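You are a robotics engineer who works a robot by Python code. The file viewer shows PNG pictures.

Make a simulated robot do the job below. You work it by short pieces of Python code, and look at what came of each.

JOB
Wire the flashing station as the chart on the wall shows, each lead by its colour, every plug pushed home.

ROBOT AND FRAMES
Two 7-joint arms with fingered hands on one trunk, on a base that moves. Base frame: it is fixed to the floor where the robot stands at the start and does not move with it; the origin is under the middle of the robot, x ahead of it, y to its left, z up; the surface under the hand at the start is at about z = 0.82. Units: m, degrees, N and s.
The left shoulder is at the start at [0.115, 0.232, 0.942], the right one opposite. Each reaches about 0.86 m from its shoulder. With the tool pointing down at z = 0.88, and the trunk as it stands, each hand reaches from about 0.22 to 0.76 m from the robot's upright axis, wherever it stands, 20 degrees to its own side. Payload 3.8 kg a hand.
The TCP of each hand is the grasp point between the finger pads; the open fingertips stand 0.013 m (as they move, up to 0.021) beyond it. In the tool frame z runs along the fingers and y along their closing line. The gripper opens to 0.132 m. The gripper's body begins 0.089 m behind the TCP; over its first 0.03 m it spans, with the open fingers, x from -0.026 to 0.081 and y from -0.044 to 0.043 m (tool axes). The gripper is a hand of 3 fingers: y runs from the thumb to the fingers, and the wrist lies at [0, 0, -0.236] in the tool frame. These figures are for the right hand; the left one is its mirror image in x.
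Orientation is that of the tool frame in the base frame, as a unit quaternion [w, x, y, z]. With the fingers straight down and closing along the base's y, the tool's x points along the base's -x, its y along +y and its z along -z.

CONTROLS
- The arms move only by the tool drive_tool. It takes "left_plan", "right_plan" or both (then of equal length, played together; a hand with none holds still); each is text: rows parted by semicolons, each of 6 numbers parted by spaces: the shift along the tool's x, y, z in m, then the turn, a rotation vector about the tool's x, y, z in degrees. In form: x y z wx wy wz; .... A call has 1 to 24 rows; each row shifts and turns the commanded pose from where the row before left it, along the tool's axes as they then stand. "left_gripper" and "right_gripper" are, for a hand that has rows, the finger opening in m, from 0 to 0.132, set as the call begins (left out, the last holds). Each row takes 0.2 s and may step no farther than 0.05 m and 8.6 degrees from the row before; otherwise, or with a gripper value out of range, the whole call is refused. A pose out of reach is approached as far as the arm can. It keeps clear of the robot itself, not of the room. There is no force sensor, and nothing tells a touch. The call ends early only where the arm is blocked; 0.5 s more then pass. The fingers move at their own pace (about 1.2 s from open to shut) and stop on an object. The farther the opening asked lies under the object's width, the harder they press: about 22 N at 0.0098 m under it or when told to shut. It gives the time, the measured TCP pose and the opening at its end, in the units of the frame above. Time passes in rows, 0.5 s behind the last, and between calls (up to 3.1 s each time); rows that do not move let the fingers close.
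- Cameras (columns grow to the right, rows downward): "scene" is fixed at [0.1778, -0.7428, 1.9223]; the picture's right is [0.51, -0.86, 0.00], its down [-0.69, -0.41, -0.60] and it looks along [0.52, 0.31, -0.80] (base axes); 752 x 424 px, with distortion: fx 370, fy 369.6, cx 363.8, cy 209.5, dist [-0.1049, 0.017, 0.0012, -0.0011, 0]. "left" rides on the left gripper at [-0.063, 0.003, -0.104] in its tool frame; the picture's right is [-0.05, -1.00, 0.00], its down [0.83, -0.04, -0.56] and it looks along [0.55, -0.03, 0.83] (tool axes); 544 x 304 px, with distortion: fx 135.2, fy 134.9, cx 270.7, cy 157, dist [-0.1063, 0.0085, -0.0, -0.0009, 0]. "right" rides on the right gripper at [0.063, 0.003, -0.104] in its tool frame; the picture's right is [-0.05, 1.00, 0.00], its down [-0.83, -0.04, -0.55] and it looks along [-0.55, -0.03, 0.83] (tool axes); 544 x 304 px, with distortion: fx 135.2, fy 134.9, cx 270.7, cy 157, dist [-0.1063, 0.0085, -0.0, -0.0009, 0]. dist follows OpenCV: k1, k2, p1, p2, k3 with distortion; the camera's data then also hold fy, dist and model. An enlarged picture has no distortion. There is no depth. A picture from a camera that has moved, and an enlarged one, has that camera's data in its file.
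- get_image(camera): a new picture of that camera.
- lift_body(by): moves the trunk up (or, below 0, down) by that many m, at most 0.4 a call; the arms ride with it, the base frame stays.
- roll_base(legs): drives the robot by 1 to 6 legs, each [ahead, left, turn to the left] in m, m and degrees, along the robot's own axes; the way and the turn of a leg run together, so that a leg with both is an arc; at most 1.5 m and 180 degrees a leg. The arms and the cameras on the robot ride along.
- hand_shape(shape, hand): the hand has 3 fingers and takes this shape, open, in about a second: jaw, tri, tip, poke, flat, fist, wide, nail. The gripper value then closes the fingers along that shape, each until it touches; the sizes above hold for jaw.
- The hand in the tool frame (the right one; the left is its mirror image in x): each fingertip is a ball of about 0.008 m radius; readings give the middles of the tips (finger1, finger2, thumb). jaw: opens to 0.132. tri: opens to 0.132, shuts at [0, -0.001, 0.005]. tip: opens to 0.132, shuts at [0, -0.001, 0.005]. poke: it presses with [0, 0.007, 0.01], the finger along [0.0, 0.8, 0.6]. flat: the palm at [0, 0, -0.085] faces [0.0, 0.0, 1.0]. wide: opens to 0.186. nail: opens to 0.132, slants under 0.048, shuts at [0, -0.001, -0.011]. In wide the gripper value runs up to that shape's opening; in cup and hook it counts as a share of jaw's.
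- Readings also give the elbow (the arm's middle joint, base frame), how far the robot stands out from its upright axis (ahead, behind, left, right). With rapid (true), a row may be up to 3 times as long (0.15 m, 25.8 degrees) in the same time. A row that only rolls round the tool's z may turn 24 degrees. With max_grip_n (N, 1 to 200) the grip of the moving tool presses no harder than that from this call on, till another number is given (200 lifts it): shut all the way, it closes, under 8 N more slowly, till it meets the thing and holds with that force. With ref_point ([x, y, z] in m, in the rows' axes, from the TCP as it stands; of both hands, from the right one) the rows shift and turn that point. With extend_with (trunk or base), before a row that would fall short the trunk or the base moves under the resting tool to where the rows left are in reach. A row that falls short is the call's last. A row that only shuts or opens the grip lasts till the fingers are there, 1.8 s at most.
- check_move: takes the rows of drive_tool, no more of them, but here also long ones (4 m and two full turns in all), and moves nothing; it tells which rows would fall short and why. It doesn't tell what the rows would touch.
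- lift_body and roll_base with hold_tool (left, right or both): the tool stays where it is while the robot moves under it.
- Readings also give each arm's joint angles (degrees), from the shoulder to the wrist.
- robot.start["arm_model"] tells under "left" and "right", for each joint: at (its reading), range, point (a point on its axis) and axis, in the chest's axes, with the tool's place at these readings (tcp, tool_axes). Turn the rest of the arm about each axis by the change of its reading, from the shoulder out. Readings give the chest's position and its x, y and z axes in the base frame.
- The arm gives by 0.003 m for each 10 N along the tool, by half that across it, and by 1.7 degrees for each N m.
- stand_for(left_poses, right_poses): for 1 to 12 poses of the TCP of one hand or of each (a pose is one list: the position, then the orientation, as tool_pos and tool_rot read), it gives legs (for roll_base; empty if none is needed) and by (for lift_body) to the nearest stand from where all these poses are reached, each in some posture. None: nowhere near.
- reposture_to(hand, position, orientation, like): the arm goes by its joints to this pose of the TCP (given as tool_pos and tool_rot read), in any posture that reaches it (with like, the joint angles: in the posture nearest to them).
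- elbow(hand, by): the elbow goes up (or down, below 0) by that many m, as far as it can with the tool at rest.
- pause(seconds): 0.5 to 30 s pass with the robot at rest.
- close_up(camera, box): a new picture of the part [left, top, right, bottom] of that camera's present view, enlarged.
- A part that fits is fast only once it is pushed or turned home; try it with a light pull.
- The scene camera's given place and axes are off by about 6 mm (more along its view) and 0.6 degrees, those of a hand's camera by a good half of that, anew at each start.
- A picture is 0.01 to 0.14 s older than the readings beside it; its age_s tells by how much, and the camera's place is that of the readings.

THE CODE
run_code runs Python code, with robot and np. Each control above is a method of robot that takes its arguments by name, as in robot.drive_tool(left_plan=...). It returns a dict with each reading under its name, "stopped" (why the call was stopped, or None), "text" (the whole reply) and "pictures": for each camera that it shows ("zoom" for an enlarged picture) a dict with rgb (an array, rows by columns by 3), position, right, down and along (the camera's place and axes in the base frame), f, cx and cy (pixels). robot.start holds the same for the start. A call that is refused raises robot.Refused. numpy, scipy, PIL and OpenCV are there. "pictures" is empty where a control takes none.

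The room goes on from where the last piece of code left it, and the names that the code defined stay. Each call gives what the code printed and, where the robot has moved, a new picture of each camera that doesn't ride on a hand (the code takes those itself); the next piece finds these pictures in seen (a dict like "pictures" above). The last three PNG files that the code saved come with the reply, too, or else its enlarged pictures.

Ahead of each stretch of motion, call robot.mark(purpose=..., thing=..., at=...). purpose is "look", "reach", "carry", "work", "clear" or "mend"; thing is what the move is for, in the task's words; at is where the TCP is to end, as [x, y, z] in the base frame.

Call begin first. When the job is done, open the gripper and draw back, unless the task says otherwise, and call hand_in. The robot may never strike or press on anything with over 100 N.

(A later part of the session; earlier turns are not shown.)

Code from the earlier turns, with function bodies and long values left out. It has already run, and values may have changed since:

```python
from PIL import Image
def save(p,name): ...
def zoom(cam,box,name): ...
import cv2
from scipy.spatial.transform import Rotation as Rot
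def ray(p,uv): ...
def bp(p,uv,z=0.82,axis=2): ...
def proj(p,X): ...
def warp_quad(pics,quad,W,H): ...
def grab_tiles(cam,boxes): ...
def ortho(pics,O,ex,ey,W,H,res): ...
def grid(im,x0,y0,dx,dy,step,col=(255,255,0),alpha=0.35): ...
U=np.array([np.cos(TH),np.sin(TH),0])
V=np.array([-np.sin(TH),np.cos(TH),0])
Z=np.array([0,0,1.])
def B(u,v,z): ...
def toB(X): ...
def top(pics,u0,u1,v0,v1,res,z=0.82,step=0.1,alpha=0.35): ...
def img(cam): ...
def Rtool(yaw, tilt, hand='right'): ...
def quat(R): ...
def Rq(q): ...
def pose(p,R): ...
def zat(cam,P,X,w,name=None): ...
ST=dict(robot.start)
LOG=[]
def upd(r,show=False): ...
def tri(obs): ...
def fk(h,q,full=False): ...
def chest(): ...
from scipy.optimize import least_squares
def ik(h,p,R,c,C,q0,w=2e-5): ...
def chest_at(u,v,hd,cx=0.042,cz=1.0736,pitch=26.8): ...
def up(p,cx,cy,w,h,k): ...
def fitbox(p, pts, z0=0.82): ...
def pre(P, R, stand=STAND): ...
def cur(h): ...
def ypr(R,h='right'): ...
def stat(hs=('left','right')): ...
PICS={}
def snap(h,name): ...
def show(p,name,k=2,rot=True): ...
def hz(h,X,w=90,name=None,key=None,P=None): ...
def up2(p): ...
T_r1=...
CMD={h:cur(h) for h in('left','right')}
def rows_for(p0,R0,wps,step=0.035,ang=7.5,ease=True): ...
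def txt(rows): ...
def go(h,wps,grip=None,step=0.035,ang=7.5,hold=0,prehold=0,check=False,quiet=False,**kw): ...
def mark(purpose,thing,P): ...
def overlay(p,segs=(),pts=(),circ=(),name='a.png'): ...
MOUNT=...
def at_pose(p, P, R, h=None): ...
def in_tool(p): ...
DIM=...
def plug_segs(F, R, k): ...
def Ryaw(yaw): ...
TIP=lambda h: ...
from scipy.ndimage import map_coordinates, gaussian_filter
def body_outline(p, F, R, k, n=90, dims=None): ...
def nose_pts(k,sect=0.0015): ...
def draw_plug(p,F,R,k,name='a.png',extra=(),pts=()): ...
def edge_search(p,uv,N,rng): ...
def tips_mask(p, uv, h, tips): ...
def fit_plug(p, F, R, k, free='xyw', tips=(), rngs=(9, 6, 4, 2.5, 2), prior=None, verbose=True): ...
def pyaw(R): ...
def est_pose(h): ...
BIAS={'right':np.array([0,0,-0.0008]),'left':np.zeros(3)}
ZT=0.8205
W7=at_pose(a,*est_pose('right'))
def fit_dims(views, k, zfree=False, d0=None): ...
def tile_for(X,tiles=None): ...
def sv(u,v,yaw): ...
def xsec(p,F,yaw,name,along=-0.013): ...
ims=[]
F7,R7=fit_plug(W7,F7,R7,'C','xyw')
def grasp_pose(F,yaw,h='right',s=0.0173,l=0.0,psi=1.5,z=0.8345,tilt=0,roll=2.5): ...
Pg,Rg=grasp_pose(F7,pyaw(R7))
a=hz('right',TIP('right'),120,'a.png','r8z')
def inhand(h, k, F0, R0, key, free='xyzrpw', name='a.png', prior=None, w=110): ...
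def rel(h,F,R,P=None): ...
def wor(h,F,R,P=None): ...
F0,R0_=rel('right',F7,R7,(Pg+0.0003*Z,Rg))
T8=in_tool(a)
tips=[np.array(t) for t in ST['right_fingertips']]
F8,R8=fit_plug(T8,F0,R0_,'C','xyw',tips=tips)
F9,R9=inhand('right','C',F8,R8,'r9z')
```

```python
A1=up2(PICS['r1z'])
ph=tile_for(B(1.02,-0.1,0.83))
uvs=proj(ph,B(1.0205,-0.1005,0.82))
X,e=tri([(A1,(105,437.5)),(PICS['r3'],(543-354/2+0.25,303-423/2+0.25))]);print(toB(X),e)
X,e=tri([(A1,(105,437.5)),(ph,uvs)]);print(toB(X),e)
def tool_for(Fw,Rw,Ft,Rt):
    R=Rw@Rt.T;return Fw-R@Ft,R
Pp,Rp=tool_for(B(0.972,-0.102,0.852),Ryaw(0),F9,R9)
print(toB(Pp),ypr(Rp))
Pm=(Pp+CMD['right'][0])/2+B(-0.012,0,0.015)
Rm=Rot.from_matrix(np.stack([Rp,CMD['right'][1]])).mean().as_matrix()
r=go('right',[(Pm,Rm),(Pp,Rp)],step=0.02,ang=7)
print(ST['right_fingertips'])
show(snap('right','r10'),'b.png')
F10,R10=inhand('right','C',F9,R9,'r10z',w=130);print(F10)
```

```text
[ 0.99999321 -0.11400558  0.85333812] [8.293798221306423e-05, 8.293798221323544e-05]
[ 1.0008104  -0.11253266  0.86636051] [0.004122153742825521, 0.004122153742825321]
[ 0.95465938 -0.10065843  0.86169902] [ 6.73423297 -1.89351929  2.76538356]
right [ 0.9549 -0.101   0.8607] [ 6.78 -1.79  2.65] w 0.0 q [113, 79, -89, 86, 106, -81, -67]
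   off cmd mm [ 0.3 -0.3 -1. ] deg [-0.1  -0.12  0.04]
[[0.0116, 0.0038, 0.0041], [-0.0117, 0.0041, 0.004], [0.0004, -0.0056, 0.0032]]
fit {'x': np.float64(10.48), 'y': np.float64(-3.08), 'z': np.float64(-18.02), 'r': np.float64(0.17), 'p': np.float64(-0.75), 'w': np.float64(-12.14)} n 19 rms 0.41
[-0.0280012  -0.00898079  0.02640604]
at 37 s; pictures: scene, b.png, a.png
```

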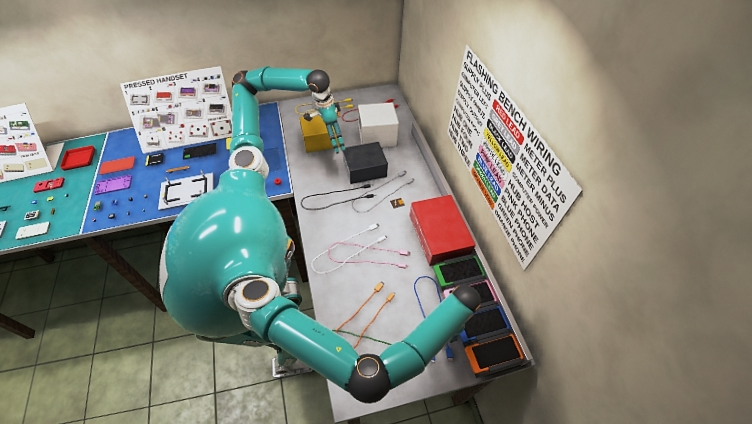

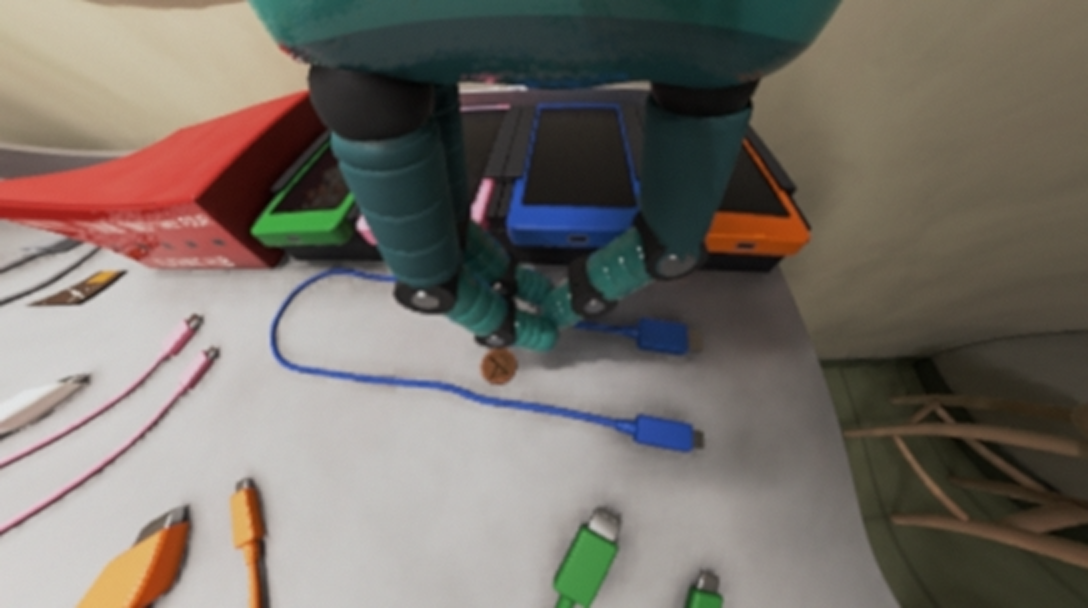

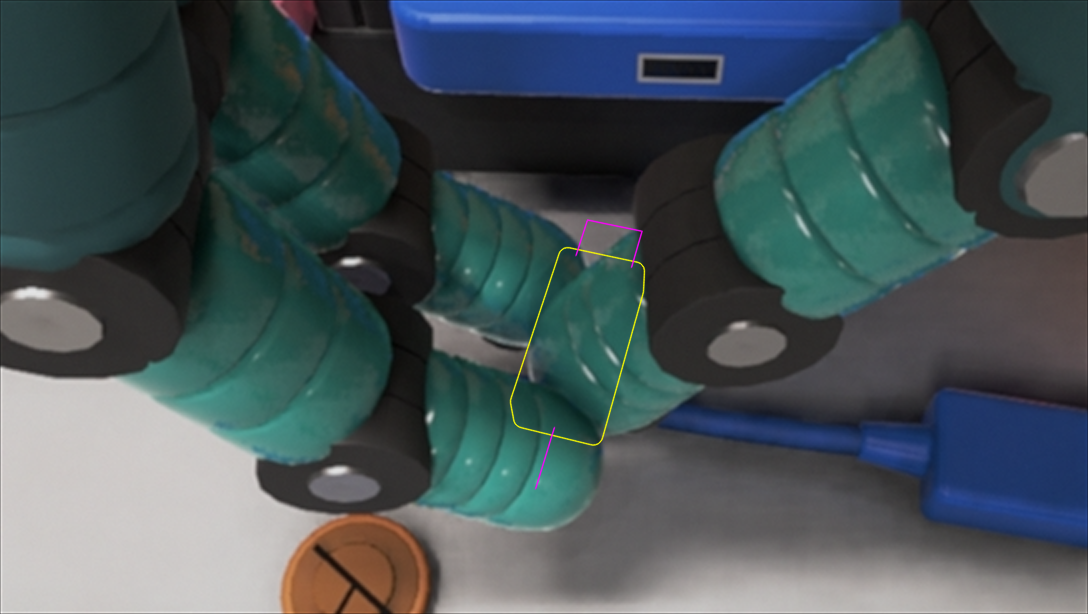

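```python
T2=in_tool(up2(PICS['r2z']))
for n,uv,x in [('f1 ball',(372,238),0.012),('f2 ball',(380,85),-0.012),('th ball',(766,145),0),('f1 dist',(166,283),0.0215),('th dist',(966,163),0.0095),('th nail',(727,207),0.004),('th nail2',(727,207),0.006),('f2 nail',(422,147),-0.008),('f1 nail',(413,296),0.016)]:
    print(n,bp(T2,uv,x,0).round(4))
print([ (l['clock'],l['right_fingertips']) for l in LOG if l.get('right_shape')=='nail'][-1])
S4=seen['scene']
pl,Rl=cur('left')
zat('scene',S4,pl+Rl@np.array([0,0.07,0.0]),40,'a.png')
b=hz('left',pl+Rl@np.array([0,-0.075,0.0]),70,'b.png')
c_=hz('right',B(0.895,-0.15,0.825),120,'c.png','r11z')
```

```text
f1 ball [ 0.012   0.0216 -0.0111]
f2 ball [-0.012   0.0219 -0.011 ]
th ball [ 0.     -0.0298 -0.0099]
f1 dist [ 0.0215  0.0413 -0.0205]
th dist [ 0.0095 -0.0502 -0.0183]
th nail [ 0.004  -0.0255 -0.0007]
th nail2 [ 0.006  -0.0245 -0.0042]
f2 nail [-0.008   0.0172 -0.0013]
f1 nail [ 0.016   0.0175 -0.0024]
(19.3, [[0.0119, 0.0244, -0.0106], [-0.012, 0.0235, -0.0121], [-0.0001, -0.0336, -0.0098]])
at 37 s; pictures: a.png, b.png, c.png
```

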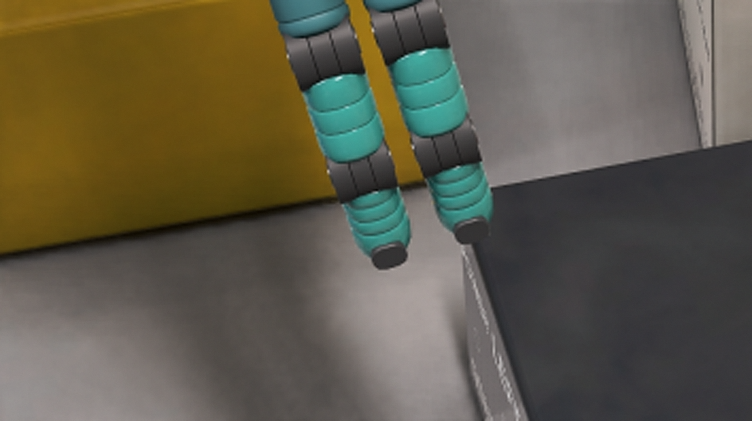

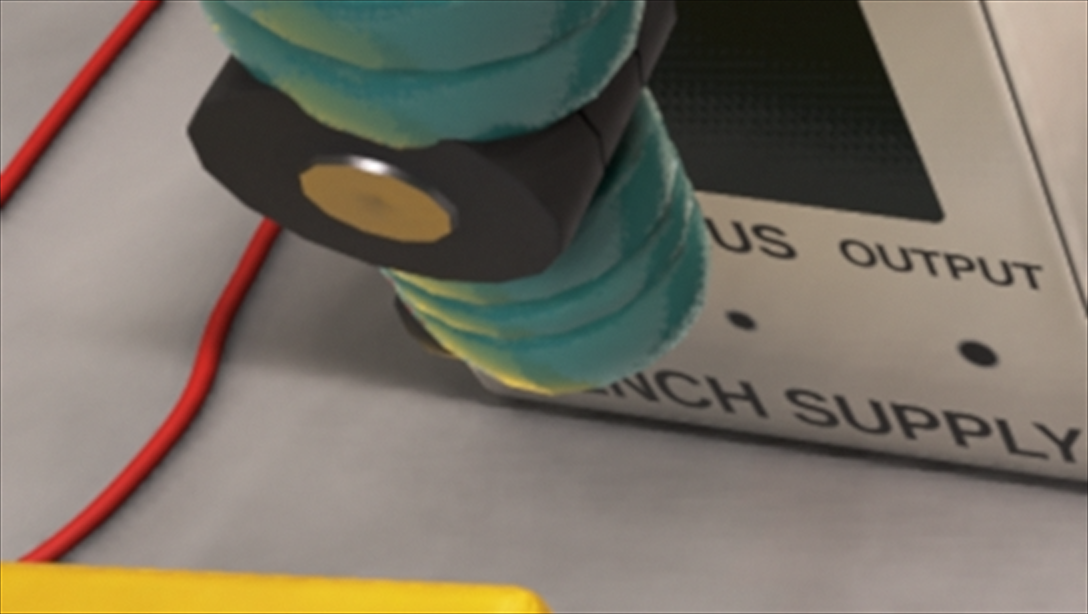

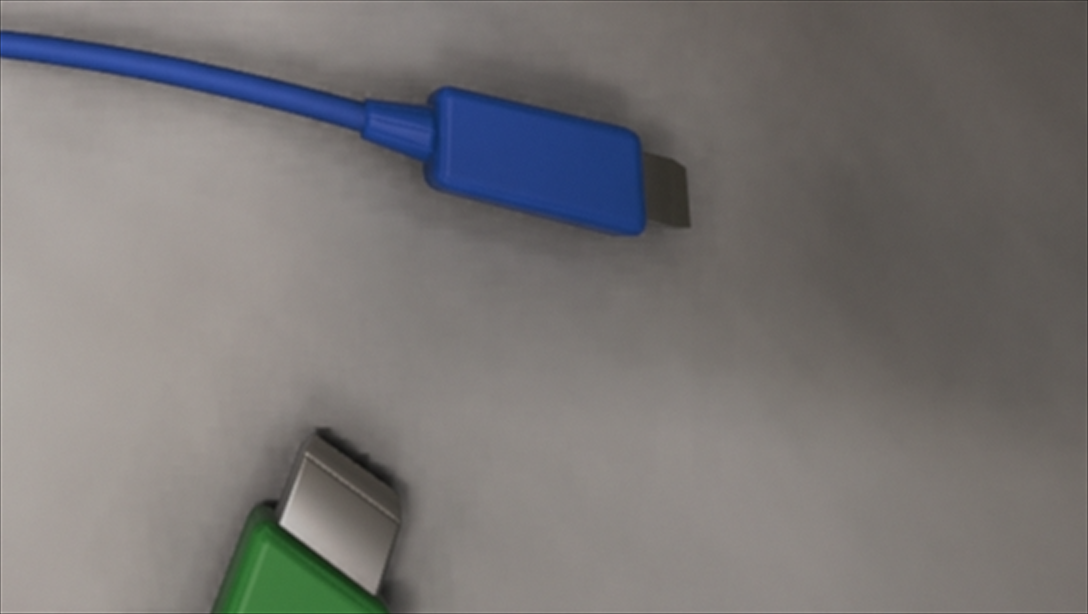

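```python
PICS['r10z']['cmd']=est_pose('right');PICS['r11z']['cmd']=est_pose('right')
T_r10=[dict(hz('right',B(u,v,z),100),cmd=est_pose('right')) for u,v,z in [(1.0,-0.2,0.85),(1.0,0.07,0.85),(1.0,0.2,0.86)]]
W=at_pose(up2(PICS['r11z']),*est_pose('right'))
f_=bp(W,(644,182),ZT+0.008);b_=bp(W,(436,135),ZT+0.008);d=f_-b_;yaw=np.degrees(np.arctan2(d@V,d@U));f_[2]=ZT+0.004
W=at_pose(PICS['r11z'],*est_pose('right'))
Fb,Rb=fit_plug(W,f_,Ryaw(yaw),'C','xyw');print(toB(Fb),pyaw(Rb))
mark('mend','blue lead',Fb)
r=upd(robot.hand_shape(shape='nail',hand='right'))
Pg,Rg=grasp_pose(Fb,pyaw(Rb),z=0.823,roll=0,psi=0)
r=go('right',[(Pg+0.022*Z,Rg)],grip=0.024,step=0.02,ang=8.4)
print(ST['right_fingertips'],ST['clock'])
a=hz('right',TIP('right'),160,None,'r12z');W=at_pose(a,*est_pose('right'))
Fb2,Rb2=fit_plug(W,Fb,Rb,'C','xyw',rngs=(14,9,6,4,2.5,2));print(toB(Fb2),pyaw(Rb2));draw_plug(up2(W),Fb2,Rb2,'C')
```

```text
fit {'x': np.float64(0.21), 'y': np.float64(0.01), 'w': np.float64(-1.01)} n 81 rms 0.26
[ 0.90436778 -0.17112824  0.8245    ] -99.3656703071893
right [ 0.9069 -0.1537  0.8444] [-9.948e+01  7.000e-02 -1.400e-01] w 0.0242 q [116, 91, -98, 98, 103, -75, 39]
   off cmd mm [-0.3  0.3 -0.6] deg [-0.05  0.15 -0.11]
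[[0.012, 0.0201, -0.0112], [-0.0126, 0.0208, -0.0105], [0.0003, -0.0207, -0.012]] 41.0
fit {'x': np.float64(-1.35), 'y': np.float64(0.33), 'w': np.float64(0.22)} n 80 rms 0.24
[ 0.9049109  -0.16984693  0.8245    ] -99.14561474861485
at 41 s; pictures: scene, a.png
```

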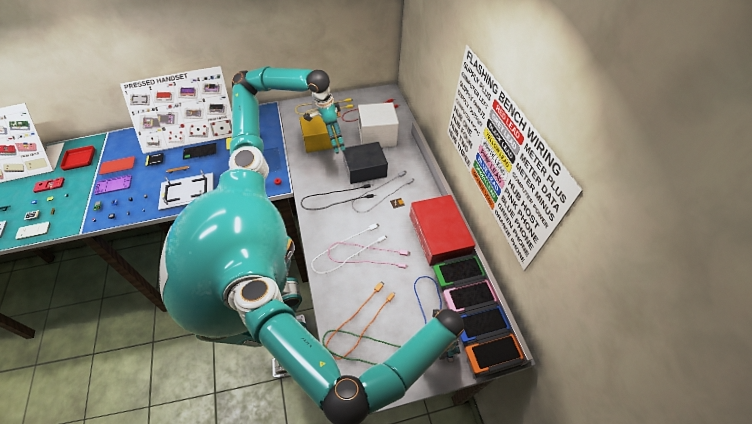

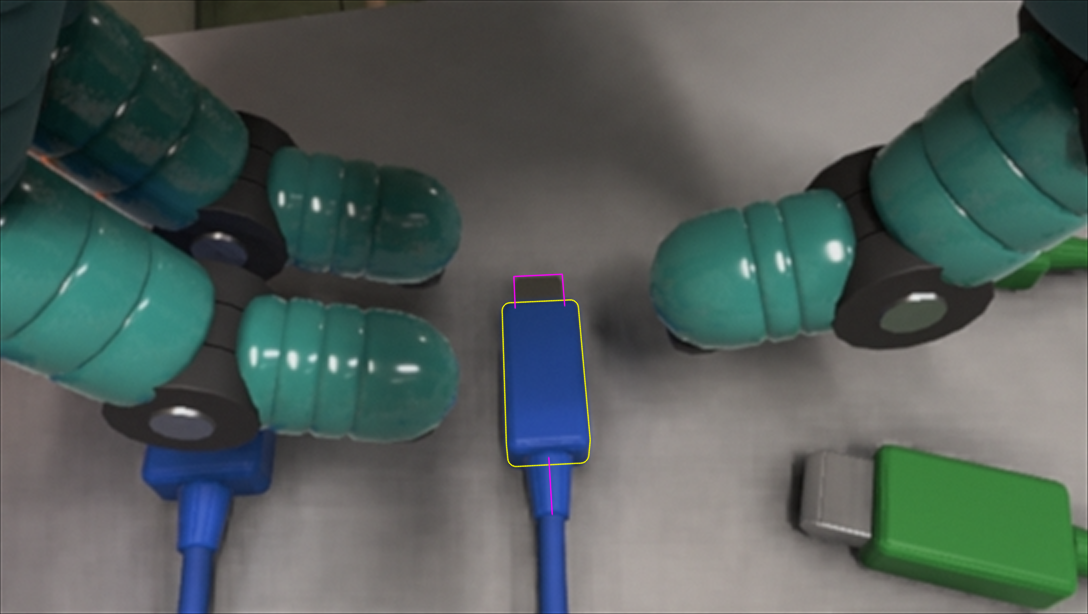

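```python
Pg,Rg=grasp_pose(Fb2,pyaw(Rb2),s=0.017,z=0.8188,roll=0,psi=0)
r=go('right',[(Pg+0.004*Z,Rg),(Pg,Rg)],grip=0.021,step=0.011)
r=go('right',[],grip=0.0,hold=1,max_grip_n=5)
print(ST['right_fingertips'],ST['clock'])
a=hz('right',TIP('right'),120,'a.png','r13z');print(toB(a['position']-at_pose(a,*CMD['right'])['position']))
```

```text
right [ 0.9069 -0.1527  0.8202] [-9.886e+01  7.000e-02  2.200e-01] w 0.0207 q [113, 90, -98, 98, 101, -71, 39]
   off cmd mm [-0.7  0.3  1.4] deg [-0.1  -0.2   0.28]
right [ 0.9082 -0.1515  0.8179] [-9.886e+01  7.000e-02 -1.400e-01] w 0.0092 q [113, 89, -99, 98, 101, -71, 39]
   off cmd mm [ 0.5  1.6 -0.9] deg [-0.05  0.15  0.28]
[[0.012, 0.0117, -0.0106], [-0.0121, 0.0118, -0.0115], [-0.0001, -0.0147, -0.0115]] 43.4
[ 0.00102881  0.001092   -0.0015    ]
at 43 s; pictures: scene, a.png
```

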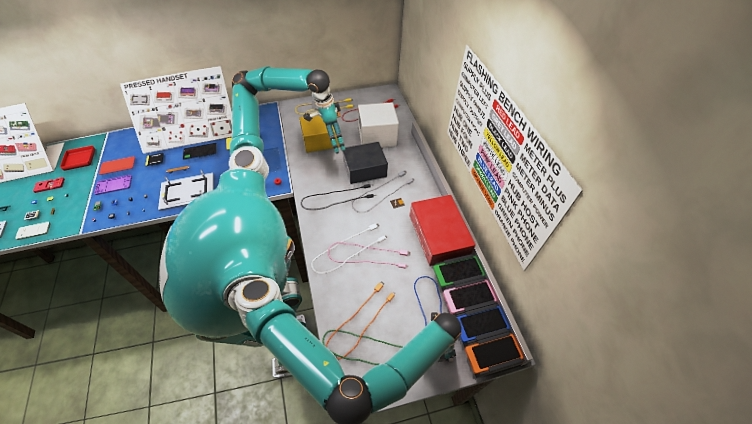

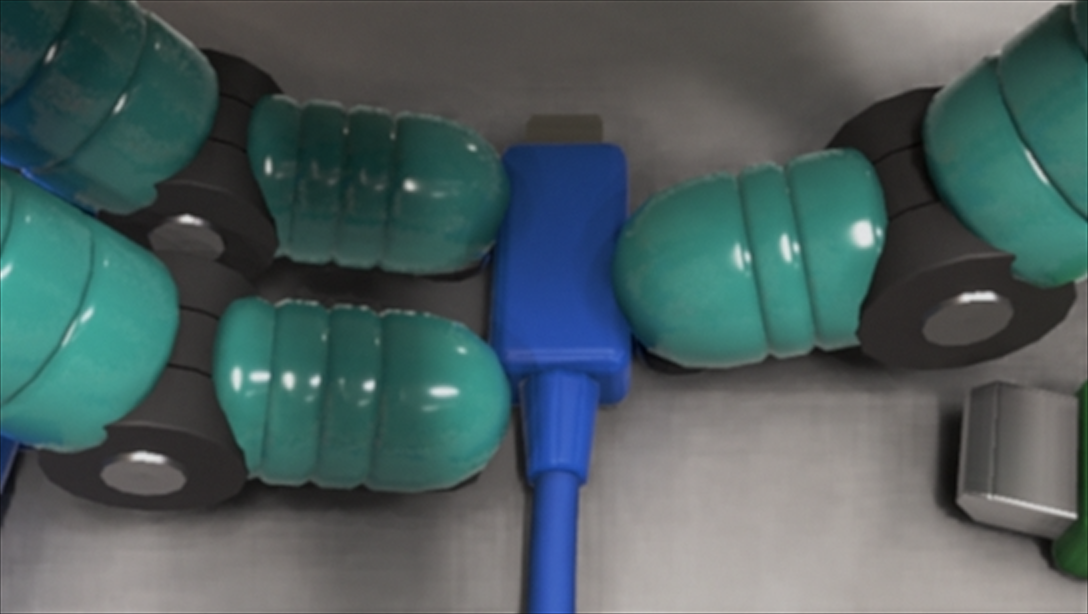

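```python
def shift_between(p0,p1,box):
    x0,y0,x1,y1=box
    g0=cv2.cvtColor(np.asarray(p0['rgb']).astype(np.uint8),cv2.COLOR_RGB2GRAY).astype(np.float32);g1=cv2.cvtColor(np.asarray(p1['rgb']).astype(np.uint8),cv2.COLOR_RGB2GRAY).astype(np.float32)
    M=np.float32([[1,0,x0],[0,1,y0]])
    cc,M=cv2.findTransformECC(g0[y0:y1,x0:x1],g1,M,cv2.MOTION_TRANSLATION,(3,200,1e-6),None,3)
    return np.array([M[0,2]-x0-(p1['cx']-p0['cx']),M[1,2]-y0-(p1['cy']-p0['cy'])]),cc
r=go('right',[(Pg-0.002*Z,Rg)],hold=1,max_grip_n=1.5)
print(ST['right_fingertips'],ST['clock'])
a=hz('right',TIP('right'),120,'a.png','r14z');print(toB(a['position']-at_pose(a,*CMD['right'])['position']))
print(shift_between(PICS['r13z'],a,(470,185,535,280)),a['f'])
W=at_pose(a,*CMD['right']);X=bp(W,(490,230),ZT+0.006);print('per mm lower',proj(W,X+0.001*Z)-proj(W,X))
```

```text
right [ 0.907  -0.1537  0.8168] [-9.886e+01  1.100e-01 -4.000e-02] w 0.0091 q [113, 89, -98, 98, 101, -71, 39]
   off cmd mm [-0.6 -0.6  0. ] deg [-0.1   0.05  0.28]
[[0.012, 0.0117, -0.0106], [-0.0121, 0.0106, -0.0112], [-0.0007, -0.0149, -0.0121]] 44.1
[ 0.00024917  0.00129734 -0.0012    ]
(array([ 2.3911254, -2.447867 ], dtype=float32), 0.9785002926272122) 595.2
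per mm lower [ 1.7358117  -2.52986305]
at 44 s; pictures: scene, a.png
```

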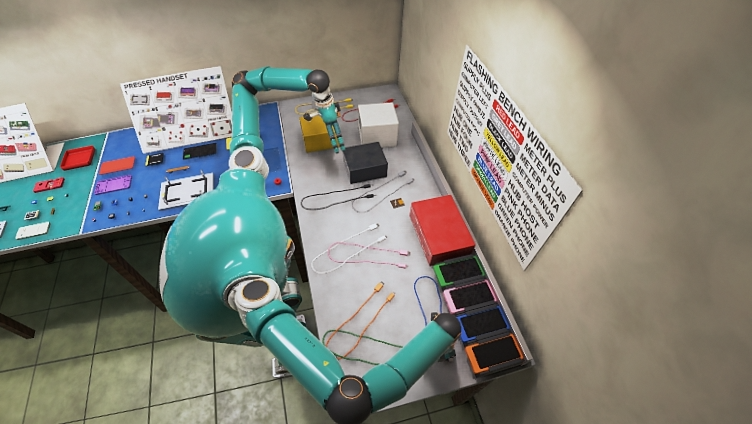

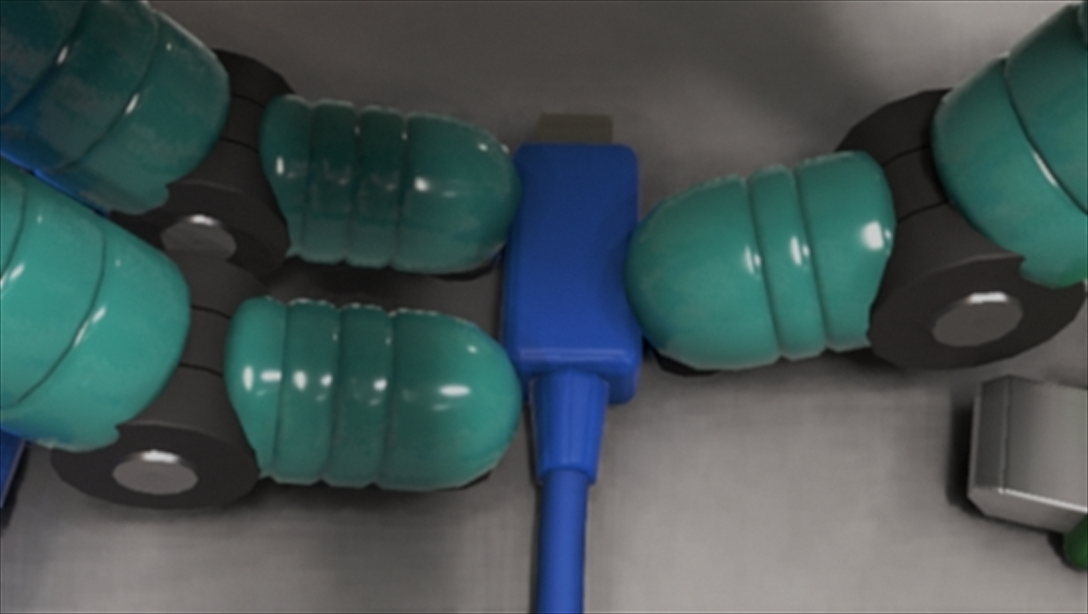

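```python
r=go('right',[(Pg+0.006*Z,Rg),(Pg+0.022*Z,Rg)],step=0.008,prehold=1,max_grip_n=6)
print(ST['right_fingertips'],ST['clock'])
F0,R0_=rel('right',Fb2,Rb2,(Pg-0.0015*Z,Rg))
T=in_tool(PICS['r14z']);tips=[np.array(t) for t in ST['right_fingertips']]
F14,R14=fit_plug(T,F0+np.array([0,-0.003,0]),R0_,'C','xyw',tips=tips,rngs=(12,9,6,4,2.5,2));print(F14)
F15,R15=inhand('right','C',F14,R14,'r15z',w=120);print(F15)
```

```text
right [ 0.9067 -0.1526  0.8381] [-9.886e+01  7.000e-02 -1.400e-01] w 0.0087 q [115, 90, -97, 98, 102, -74, 38]
   off cmd mm [-0.9  0.5 -2.7] deg [-0.05  0.15  0.28]
[[0.012, 0.0117, -0.0106], [-0.0121, 0.0106, -0.0112], [0.0002, -0.0137, -0.0119]] 45.3
fit {'x': np.float64(0.39), 'y': np.float64(-0.59), 'w': np.float64(-4.7)} n 44 rms 0.5
[-0.01739141 -0.00359171 -0.0072    ]
fit {'x': np.float64(-1.5), 'y': np.float64(0.26), 'z': np.float64(1.92), 'r': np.float64(-0.09), 'p': np.float64(0.28), 'w': np.float64(0.16)} n 43 rms 0.25
[-0.01591681 -0.00321384 -0.00912165]
at 45 s; pictures: scene, a.png
```

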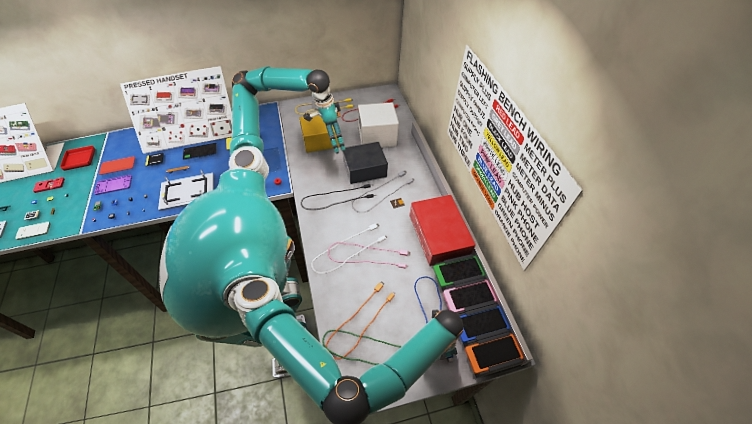

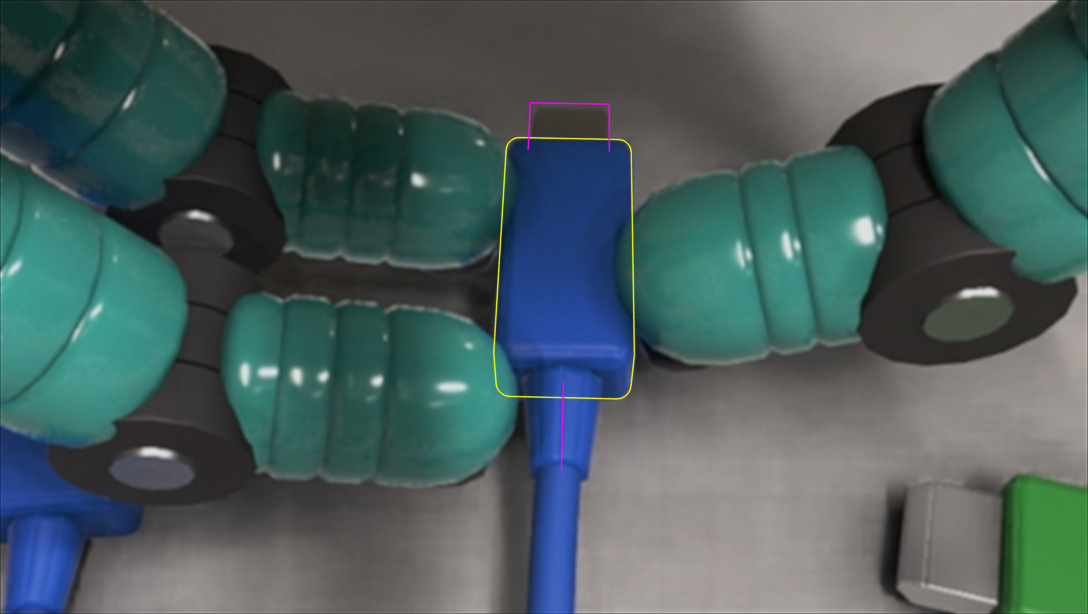

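```python
W10=at_pose(up2(PICS['r10z']),*PICS['r10z']['cmd']);W1=at_pose(up2(PICS['r1z']),*PICS['r1z']['tool'])
Xs,e=tri([(W1,(105,437.5)),(W10,(679.5,68))]);print(toB(Xs),e)
mark('carry','blue lead',Xs-0.02*U)
Pp,Rp=tool_for(Xs-0.030*U+0.003*Z,Ryaw(0),F15,R15);print(toB(Pp),ypr(Rp))
P0,R0c=CMD['right'];Rm=Rot.from_matrix(np.stack([Rp,R0c])).mean().as_matrix()
Pm=B(0.925,-0.125,0.875)
r=go('right',[(Pm,Rm)],step=0.02,ang=6.5)
print(ST['right_fingertips'])
show(snap('right','r16'),'b.png')
F16,R16=inhand('right','C',F15,R15,'r16z',w=120);print(F16);PICS['r16z']['cmd']=est_pose('right')
```

```text
[ 0.99881339 -0.11386666  0.85690901] [0.0010039156032910395, 0.0010039156032911356]
[ 0.95273643 -0.11190875  0.85071249] [4.53905993 0.28281475 0.06373792]
right [ 0.9245 -0.1252  0.8738] [-47.18   0.08  -0.08] w 0.0087 q [119, 87, -96, 96, 104, -79, -11]
   off cmd mm [-0.5 -0.2 -1.2] deg [-0.09  0.16  0.13]
[[0.012, 0.0117, -0.0106], [-0.0121, 0.0106, -0.0112], [0.0002, -0.0137, -0.0119]]
fit {'x': np.float64(0.56), 'y': np.float64(-0.42), 'z': np.float64(-0.57), 'r': np.float64(-0.5), 'p': np.float64(-0.66), 'w': np.float64(-1.35)} n 44 rms 0.25
[-0.01644124 -0.0036795  -0.00854691]
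at 48 s; pictures: scene, b.png, a.png
```

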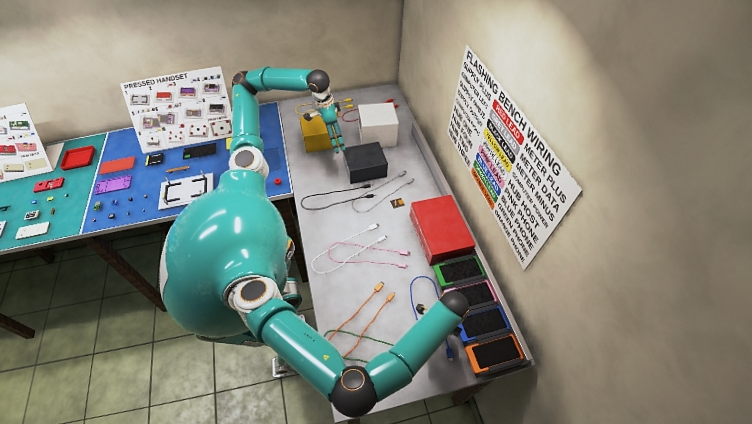

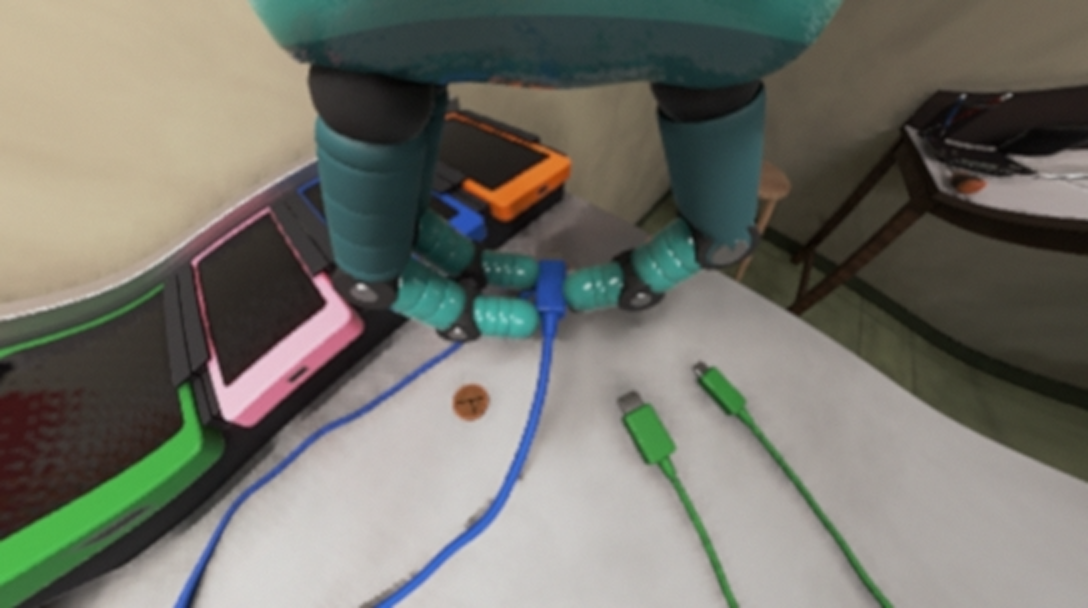

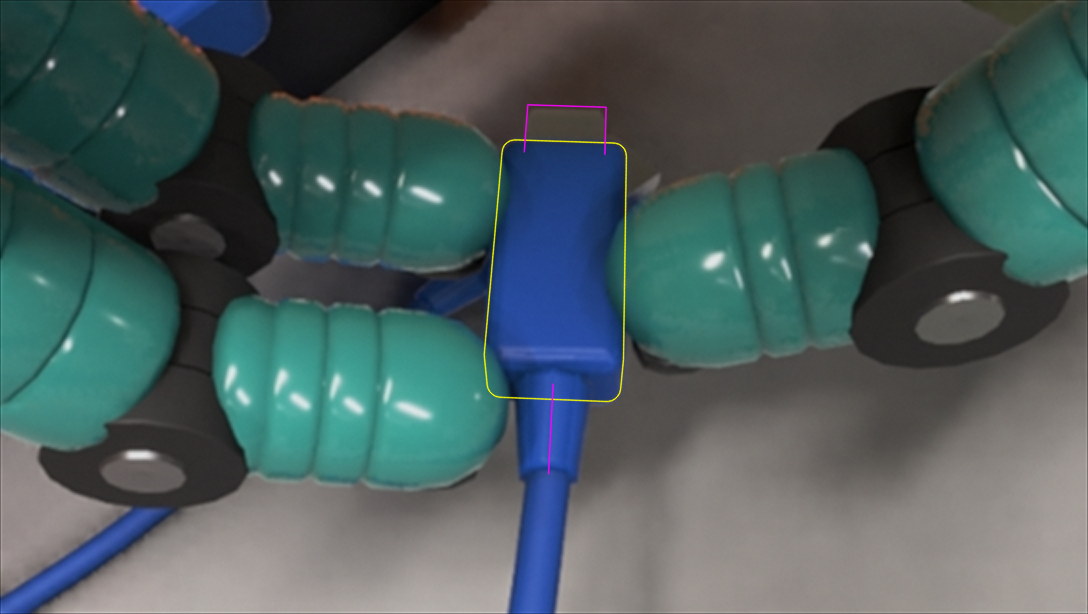

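```python
Pp,Rp=tool_for(Xs-0.026*U+0.001*Z,Ryaw(0),F16,R16);print(toB(Pp),ypr(Rp))
r=go('right',[(Pp,Rp)],step=0.02,ang=6.5)
print(ST['right_fingertips'])
F17,R17=inhand('right','C',F16,R16,'r17z',w=130,name=None);print(F17);PICS['r17z']['cmd']=est_pose('right')
a=hz('right',Xs-0.022*U,130,None,'r17s');W=at_pose(a,*est_pose('right'));a['cmd']=est_pose('right')
Fw_,Rw_=wor('right',F17,R17);print(toB(Fw_),pyaw(Rw_))
def sock_segs(X,yaw,w,h,col=(255,0,0)):
    R=Ryaw(yaw);return [([X+R@np.array([0,a*w/2,b*h/2]) for a,b in[(1,1),(1,-1),(-1,-1),(-1,1),(1,1)]],col)]
draw_plug(up2(W),Fw_,Rw_,'C',extra=sock_segs(Xs,0,0.0107,0.005))
zat('scene',seen['scene'],Xs-0.02*U,50,'b.png');None
```

```text
[ 0.95602388 -0.11180669  0.84949642] [ 5.8853119  -0.32725071  0.61939202]
right [ 0.9555 -0.113   0.8488] [ 6.35 -0.37  0.36] w 0.0081 q [113, 80, -92, 88, 103, -78, -66]
   off cmd mm [-0.5 -1.2 -0.7] deg [-0.27  0.01  0.46]
[[0.012, 0.0117, -0.0106], [-0.0121, 0.0106, -0.0112], [0.0002, -0.0137, -0.0119]]
fit {'x': np.float64(-0.84), 'y': np.float64(0.08), 'z': np.float64(1.32), 'r': np.float64(-0.01), 'p': np.float64(-0.83), 'w': np.float64(0.08)} n 43 rms 0.19
[-0.01560677 -0.00349956 -0.00985777]
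[ 0.97197379 -0.11378662  0.85842649] 0.07534641784842348
at 50 s; pictures: scene, a.png, b.png
```

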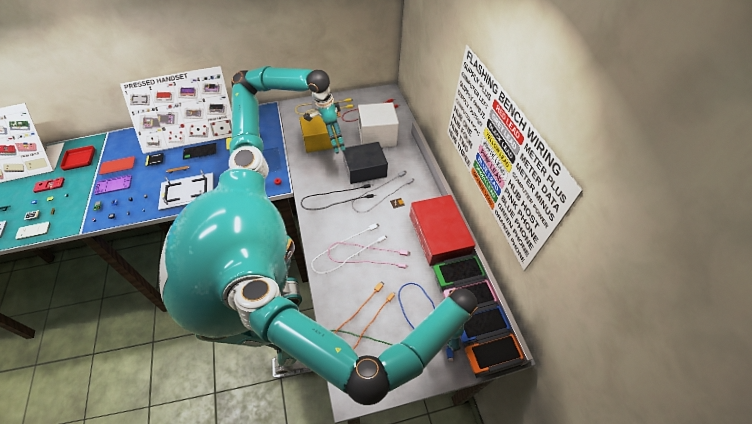

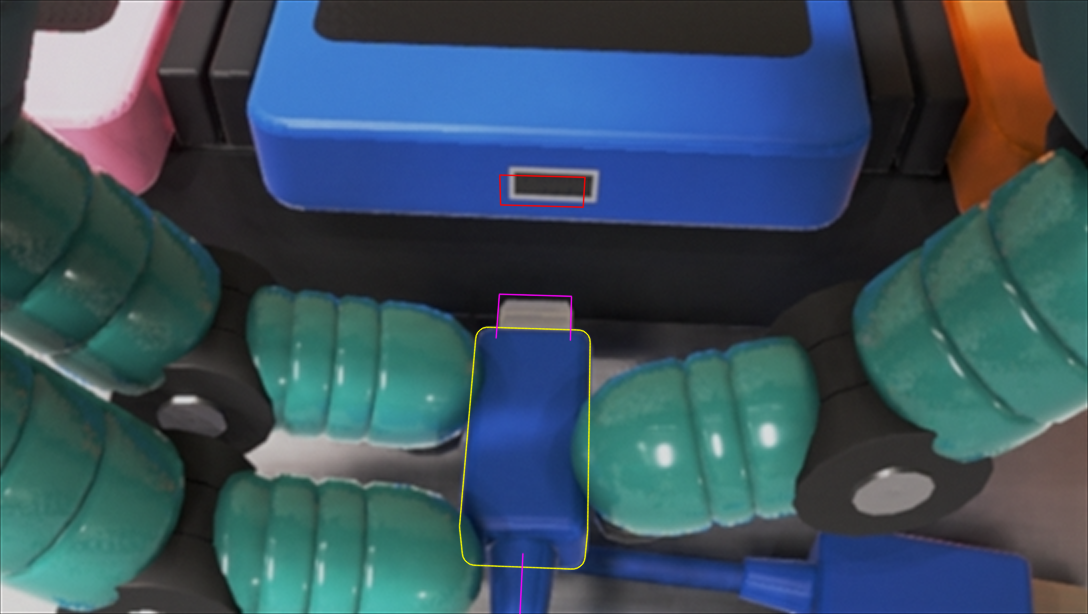

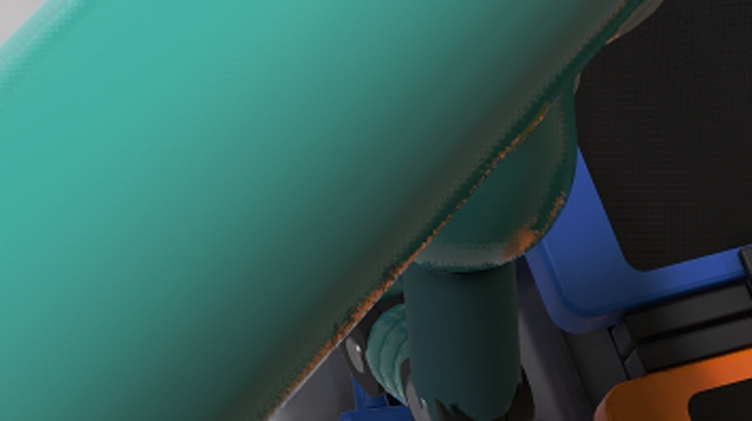

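```python
def fit_sock(p,X,yaw,w,h,round_=False,rngs=(5,3,2,1.5,1.5),sign=1,verbose=False):
    # dark opening in a vertical face; sign=1: it gets lighter outward
    R=Ryaw(yaw)
    if round_:
        t=np.linspace(0,2*np.pi,40,endpoint=False);Q=np.stack([np.cos(t),np.sin(t)],1)*0.5;Tn=np.stack([-np.sin(t),np.cos(t)],1)
    else:
        s=np.linspace(-0.42,0.42,14);s2=np.linspace(-0.3,0.3,6);o=np.ones
        Q=np.r_[np.c_[s,.5*o(14)],np.c_[s,-.5*o(14)],np.c_[.5*o(6),s2],np.c_[-.5*o(6),s2]]
        Tn=np.r_[np.tile([1,0],(28,1)),np.tile([0,1],(12,1))].astype(float)
    g=gaussian_filter(np.asarray(p['rgb']).astype(float).mean(2),0.5)
    x=np.array([0,0,w*1e3,h*1e3])
    def P3(x,Q): return X+np.outer(x[0]+Q[:,0]*x[2],R[:,1])*1e-3+np.outer(x[1]+Q[:,1]*x[3],R[:,2])*1e-3
    for rng in rngs:
        uv=proj(p,P3(x,Q));T=proj(p,P3(x,Q+0.01*Tn))-uv;T/=np.linalg.norm(T,axis=1)[:,None];N=np.stack([T[:,1],-T[:,0]],1)
        N*=np.sign(np.sum(N*(uv-proj(p,P3(x,np.zeros((1,2))))),1))[:,None]
        t=np.arange(-rng,rng+.01,0.1);S_=uv[:,None]+N[:,None]*t[None,:,None]
        pr=map_coordinates(g,[S_[...,1],S_[...,0]],order=3,mode='nearest');gr=np.gradient(pr,axis=1)*sign
        tg=uv+N*t[np.argmax(gr*np.exp(-0.5*(t/rng)**2),1)][:,None]
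        s_=least_squares(lambda x:np.sum((proj(p,P3(x,Q))-tg)*N,1),x,loss='soft_l1',f_scale=0.3);x=s_.x
    Xc=P3(x,np.zeros((1,2)))[0]
    if verbose:print('sock',x.round(2),np.sqrt(np.mean(s_.fun**2)).round(2))
    return Xc,x[2]*1e-3,x[3]*1e-3,proj(p,Xc)
PICS['r1z']['cmd']=(PICS['r1z']['tool'][0]+BIAS['right'],PICS['r1z']['tool'][1])
PICS['r2z']['cmd']=(B(0.911,-0.148,0.885)+BIAS['right'],Rtool(-98,0));PICS['r3z']['cmd']=(B(0.911,-0.148,0.868)+BIAS['right'],Rtool(-98,0))
OBS=[]
for key,uv0 in [('r10z',(679.5,68)),('r17s',(553,185))]:
    W=at_pose(PICS[key],*PICS[key]['cmd']);X0=toB(Xs)
    o,d=ray(up2(W),uv0);Xg=o+d*(X0[0]-o@U)/(d@U)
    Xc,w_,h_,uv=fit_sock(W,Xg,0,0.009,0.0035,verbose=True);print(key,toB(Xc));OBS.append((key,'blS',uv))
OBS.append(('r1z','blS',np.array([105,437.5])/2-0.25))
X,e=tri([(at_pose(PICS[k],*PICS[k]['cmd']),uv) for k,n,uv in OBS]);print(toB(X),e)
X,e=tri([(at_pose(PICS[k],*PICS[k]['cmd']),uv) for k,n,uv in OBS[:2]]);print(toB(X),e)
for u in(0.9935,0.999,1.003):
  for k,n,uv in OBS:
    o,d=ray(at_pose(PICS[k],*PICS[k]['cmd']),uv);print(k,toB(o+d*(u-o@U)/(d@U)).round(4),end=' ')
  print()
```

```text
sock [ 0.   -0.07  9.8   3.46] 0.04
r10z [ 0.99881339 -0.11481982  0.85723678]
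sock [0.03 0.1  9.81 3.56] 0.07
r17s [ 0.99881339 -0.11527216  0.85803626]
[ 0.99858216 -0.11425086  0.85756344] [0.0005580057372235747, 0.0011386540213141642, 0.0016388574656450673]
[ 0.9964705  -0.11499716  0.85995194] [0.0003340393096253547, 0.0003340393096256856]
r10z [ 0.9935 -0.1146  0.8629] r17s [ 0.9935 -0.1153  0.8628] r1z [ 0.9935 -0.1095  0.8755] 
r10z [ 0.999  -0.1148  0.857 ] r17s [ 0.999  -0.1153  0.8579] r1z [ 0.999  -0.1131  0.8545] 
r10z [ 1.003  -0.115   0.8528] r17s [ 1.003  -0.1152  0.8542] r1z [ 1.003  -0.1158  0.8392]
at 50 s; pictures: none, as the robot has not moved
```

```python
_hz=hz
ALL=[]
def hz(h,X,w=90,name=None,key=None,P=None):
    p=_hz(h,X,w,name,key,P)
    if h!='scene': p['cmd']=est_pose(h);p['clock']=ST['clock'];ALL.append(p)
    return p
def frompic(W,h='right'):
    m=MOUNT[h];Rc=np.stack([W['right'],W['down'],W['along']],1);R=Rc@m['R'].T;return W['position']-R@m['t'],R
PICS['r7z']['cmd']=frompic(W7)
Pq,Rq_=grasp_pose(Fb,pyaw(Rb),z=0.823,roll=0,psi=0);PICS['r12z']['cmd']=(Pq+0.022*Z+BIAS['right'],Rq_)
for t in T_r1:t['cmd']=PICS['r1z']['cmd']
T_now=[hz('right',B(u,v,z),100) for u,v,z in [(0.86,-0.13,0.825),(0.85,-0.17,0.825),(1.0,-0.2,0.855),(1.0,0.07,0.855),(0.95,-0.16,0.825),(0.85,0.07,0.825),(1.0,0.2,0.86)]]
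cands=[PICS[k] for k in('r1z','r2z','r3z','r7z','r10z','r11z','r12z','r17s')]+T_r1+T_r10+T_now
def plugF(u,v,yaw,k): return B(u,v,ZT+DIM[k]['H']/2)+0.0131*Ryaw(yaw)[:,0]
STATIC={'grA':(plugF(0.8550,-0.1193,-26,'A'),-26,'A'),'grC':(plugF(0.8320,-0.166,-15,'C'),-15,'C'),'blA':(plugF(0.9595,-0.1624,-98,'A'),-98,'A'),
        'orC':(plugF(0.841,0.054,35,'C'),35,'C'),'orA':(plugF(0.817,0.096,38,'A'),38,'A')}
PO=[]
for i,p in enumerate(cands):
    W=at_pose(p,*p['cmd'])
    for n,(F,yaw,k) in STATIC.items():
        R=Ryaw(yaw);q=proj(W,np.array([F+0.003*R[:,0],F-0.028*R[:,0]]))
        if ((F-W['position'])@W['along'])<0.03 or q.min()<15 or q[:,0].max()>530 or q[:,1].max()>292: continue
        F1,R1=fit_plug(W,F,R,k,'xyw',rngs=(14,9,6,4,2.5),verbose=False)
        print(i,n,end=' ');F2,R2=fit_plug(W,F1,R1,k,'xyzw',rngs=(4,2.5,2));print('    ',toB(F1).round(4),toB(F2).round(4),pyaw(R2).round(1))
        PO.append((i,n,F2,R2))
```

```text
0 grA fit {'x': np.float64(-0.25), 'y': np.float64(-0.46), 'z': np.float64(-1.66), 'w': np.float64(-0.03)} n 81 rms 0.25
     [ 0.8668 -0.1249  0.825 ] [ 0.8663 -0.1252  0.8233] -26.4
0 grC fit {'x': np.float64(-0.46), 'y': np.float64(-0.91), 'z': np.float64(-2.11), 'w': np.float64(-0.06)} n 81 rms 0.21
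     [ 0.8442 -0.1695  0.8245] [ 0.8435 -0.1703  0.8224] -17.2
0 blA fit {'x': np.float64(0.19), 'y': np.float64(0.07), 'z': np.float64(-0.49), 'w': np.float64(-0.02)} n 82 rms 0.19
     [ 0.9573 -0.1744  0.825 ] [ 0.9573 -0.1746  0.8245] -98.0
1 grA fit {'x': np.float64(-0.5), 'y': np.float64(-0.59), 'z': np.float64(-1.65), 'w': np.float64(0.16)} n 81 rms 0.4
     [ 0.8652 -0.1256  0.825 ] [ 0.8645 -0.1259  0.8234] -26.5
1 grC fit {'x': np.float64(-2.09), 'y': np.float64(-2.82), 'z': np.float64(-4.7), 'w': np.float64(-0.27)} n 68 rms 0.54
     [ 0.8434 -0.17    0.8245] [ 0.8406 -0.1721  0.8198] -17.2
1 blA fit {'x': np.float64(-0.09), 'y': np.float64(-0.57), 'z': np.float64(0.03), 'w': np.float64(-1.69)} n 55 rms 0.32
     [ 0.9565 -0.1752  0.825 ] [ 0.956  -0.1751  0.825 ] -97.3
2 grA fit {'x': np.float64(-0.44), 'y': np.float64(-0.46), 'z': np.float64(-1.19), 'w': np.float64(0.13)} n 82 rms 0.46
     [ 0.8651 -0.1244  0.825 ] [ 0.8645 -0.1246  0.8238] -26.5
2 grC fit {'x': np.float64(0.18), 'y': np.float64(0.28), 'z': np.float64(0.38), 'w': np.float64(0.09)} n 68 rms 0.65
     [ 0.8435 -0.1684  0.8245] [ 0.8437 -0.1682  0.8249] -15.2
2 blA fit {'x': np.float64(1.95), 'y': np.float64(0.58), 'z': np.float64(-3.7), 'w': np.float64(-1.58)} n 57 rms 0.65
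     [ 0.9606 -0.1755  0.825 ] [ 0.9613 -0.1774  0.8213] -88.5
3 blA fit {'x': np.float64(1.24), 'y': np.float64(0.79), 'z': np.float64(-1.77), 'w': np.float64(1.3)} n 41 rms 0.76
     [ 0.9599 -0.1733  0.825 ] [ 0.9608 -0.1745  0.8232] -84.9
6 grC fit {'x': np.float64(0.04), 'y': np.float64(0.07), 'z': np.float64(0.14), 'w': np.float64(-0.07)} n 53 rms 0.69
     [ 0.8474 -0.1658  0.8245] [ 0.8474 -0.1657  0.8246] 3.4
6 blA fit {'x': np.float64(-0.55), 'y': np.float64(-0.62), 'z': np.float64(1.48), 'w': np.float64(-0.23)} n 59 rms 0.39
     [ 0.9569 -0.1759  0.825 ] [ 0.9564 -0.1753  0.8265] -95.8
8 blA fit {'x': np.float64(0.24), 'y': np.float64(0.11), 'z': np.float64(-0.82), 'w': np.float64(0.01)} n 82 rms 0.13
     [ 0.9573 -0.1745  0.825 ] [ 0.9574 -0.1748  0.8242] -98.1
12 orC fit {'x': np.float64(-0.14), 'y': np.float64(-1.93), 'z': np.float64(3.47), 'w': np.float64(0.04)} n 80 rms 0.16
     [0.8527 0.0603 0.8245] [0.8537 0.0587 0.828 ] 36.8
17 grA fit {'x': np.float64(0.28), 'y': np.float64(0.37), 'z': np.float64(1.49), 'w': np.float64(0.22)} n 77 rms 0.57
     [ 0.8644 -0.1273  0.825 ] [ 0.8648 -0.1271  0.8265] -26.5
21 blA fit {'x': np.float64(-0.69), 'y': np.float64(-0.94), 'z': np.float64(1.84), 'w': np.float64(-0.24)} n 76 rms 0.41
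     [ 0.9561 -0.1773  0.825 ] [ 0.9552 -0.1765  0.8268] -98.3
at 50 s; pictures: 215_zoom.png, 217_zoom.png, 219_zoom.png
```

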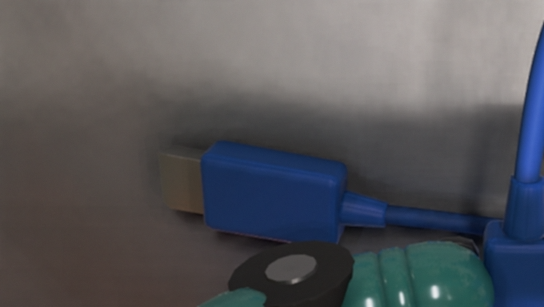

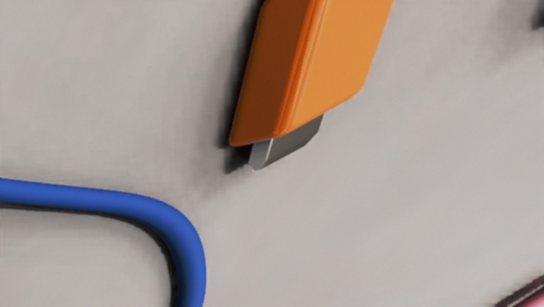

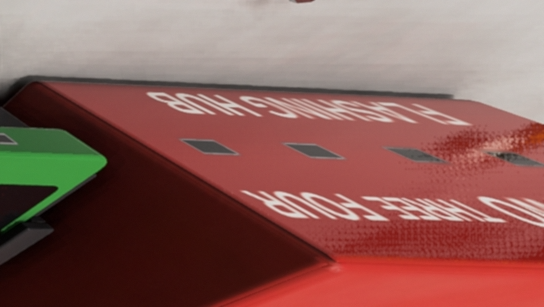

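```python
def montage(ps,name,cols=2):
    ims=[np.asarray(p['rgb']).astype(np.uint8) if isinstance(p,dict) else p for p in ps]
    H=max(i.shape[0] for i in ims);W=max(i.shape[1] for i in ims)
    out=np.zeros((H*((len(ims)+cols-1)//cols),W*cols,3),np.uint8)
    for n,i in enumerate(ims): out[(n//cols)*H:(n//cols)*H+i.shape[0],(n%cols)*W:(n%cols)*W+i.shape[1]]=i
    Image.fromarray(out).save(name)
def face_view(p,X,yaw,w=0.06,h=0.03,res=0.0002):
    W=at_pose(p,*p['cmd']) if p.get('hand','scene')!='scene' else p;R=Ryaw(yaw)
    im=ortho([W],X+w/2*R[:,1]+h/2*Z,-R[:,1],-Z,int(w/res),int(h/res),res)
    c=(im.shape[1]//2,im.shape[0]//2);cv2.drawMarker(im,c,(255,255,0),cv2.MARKER_CROSS,8,1);return im
SK={'or':B(0.9985,-0.2035,0.858),'bl':B(0.9985,-0.115,0.858),'pk':B(0.9985,-0.0265,0.858),'gr':B(0.9985,0.062,0.858),'h4':B(0.9985,0.147,0.858),'h3':B(0.9985,0.189,0.858)}
ims=[]
for p,n in [(T_r1[0],'or'),(T_r1[1],'bl'),(T_r1[2],'pk'),(T_r10[0],'or'),(T_r10[1],'gr'),(T_r10[2],'h4'),(T_now[2],'or'),(T_now[3],'gr'),(T_now[6],'h4'),(T_r10[2],'h3'),(T_now[6],'h3')]:
    ims.append(face_view(p,SK[n],0))
montage(ims,'a.png',3)
```

```text
at 50 s; pictures: a.png
```

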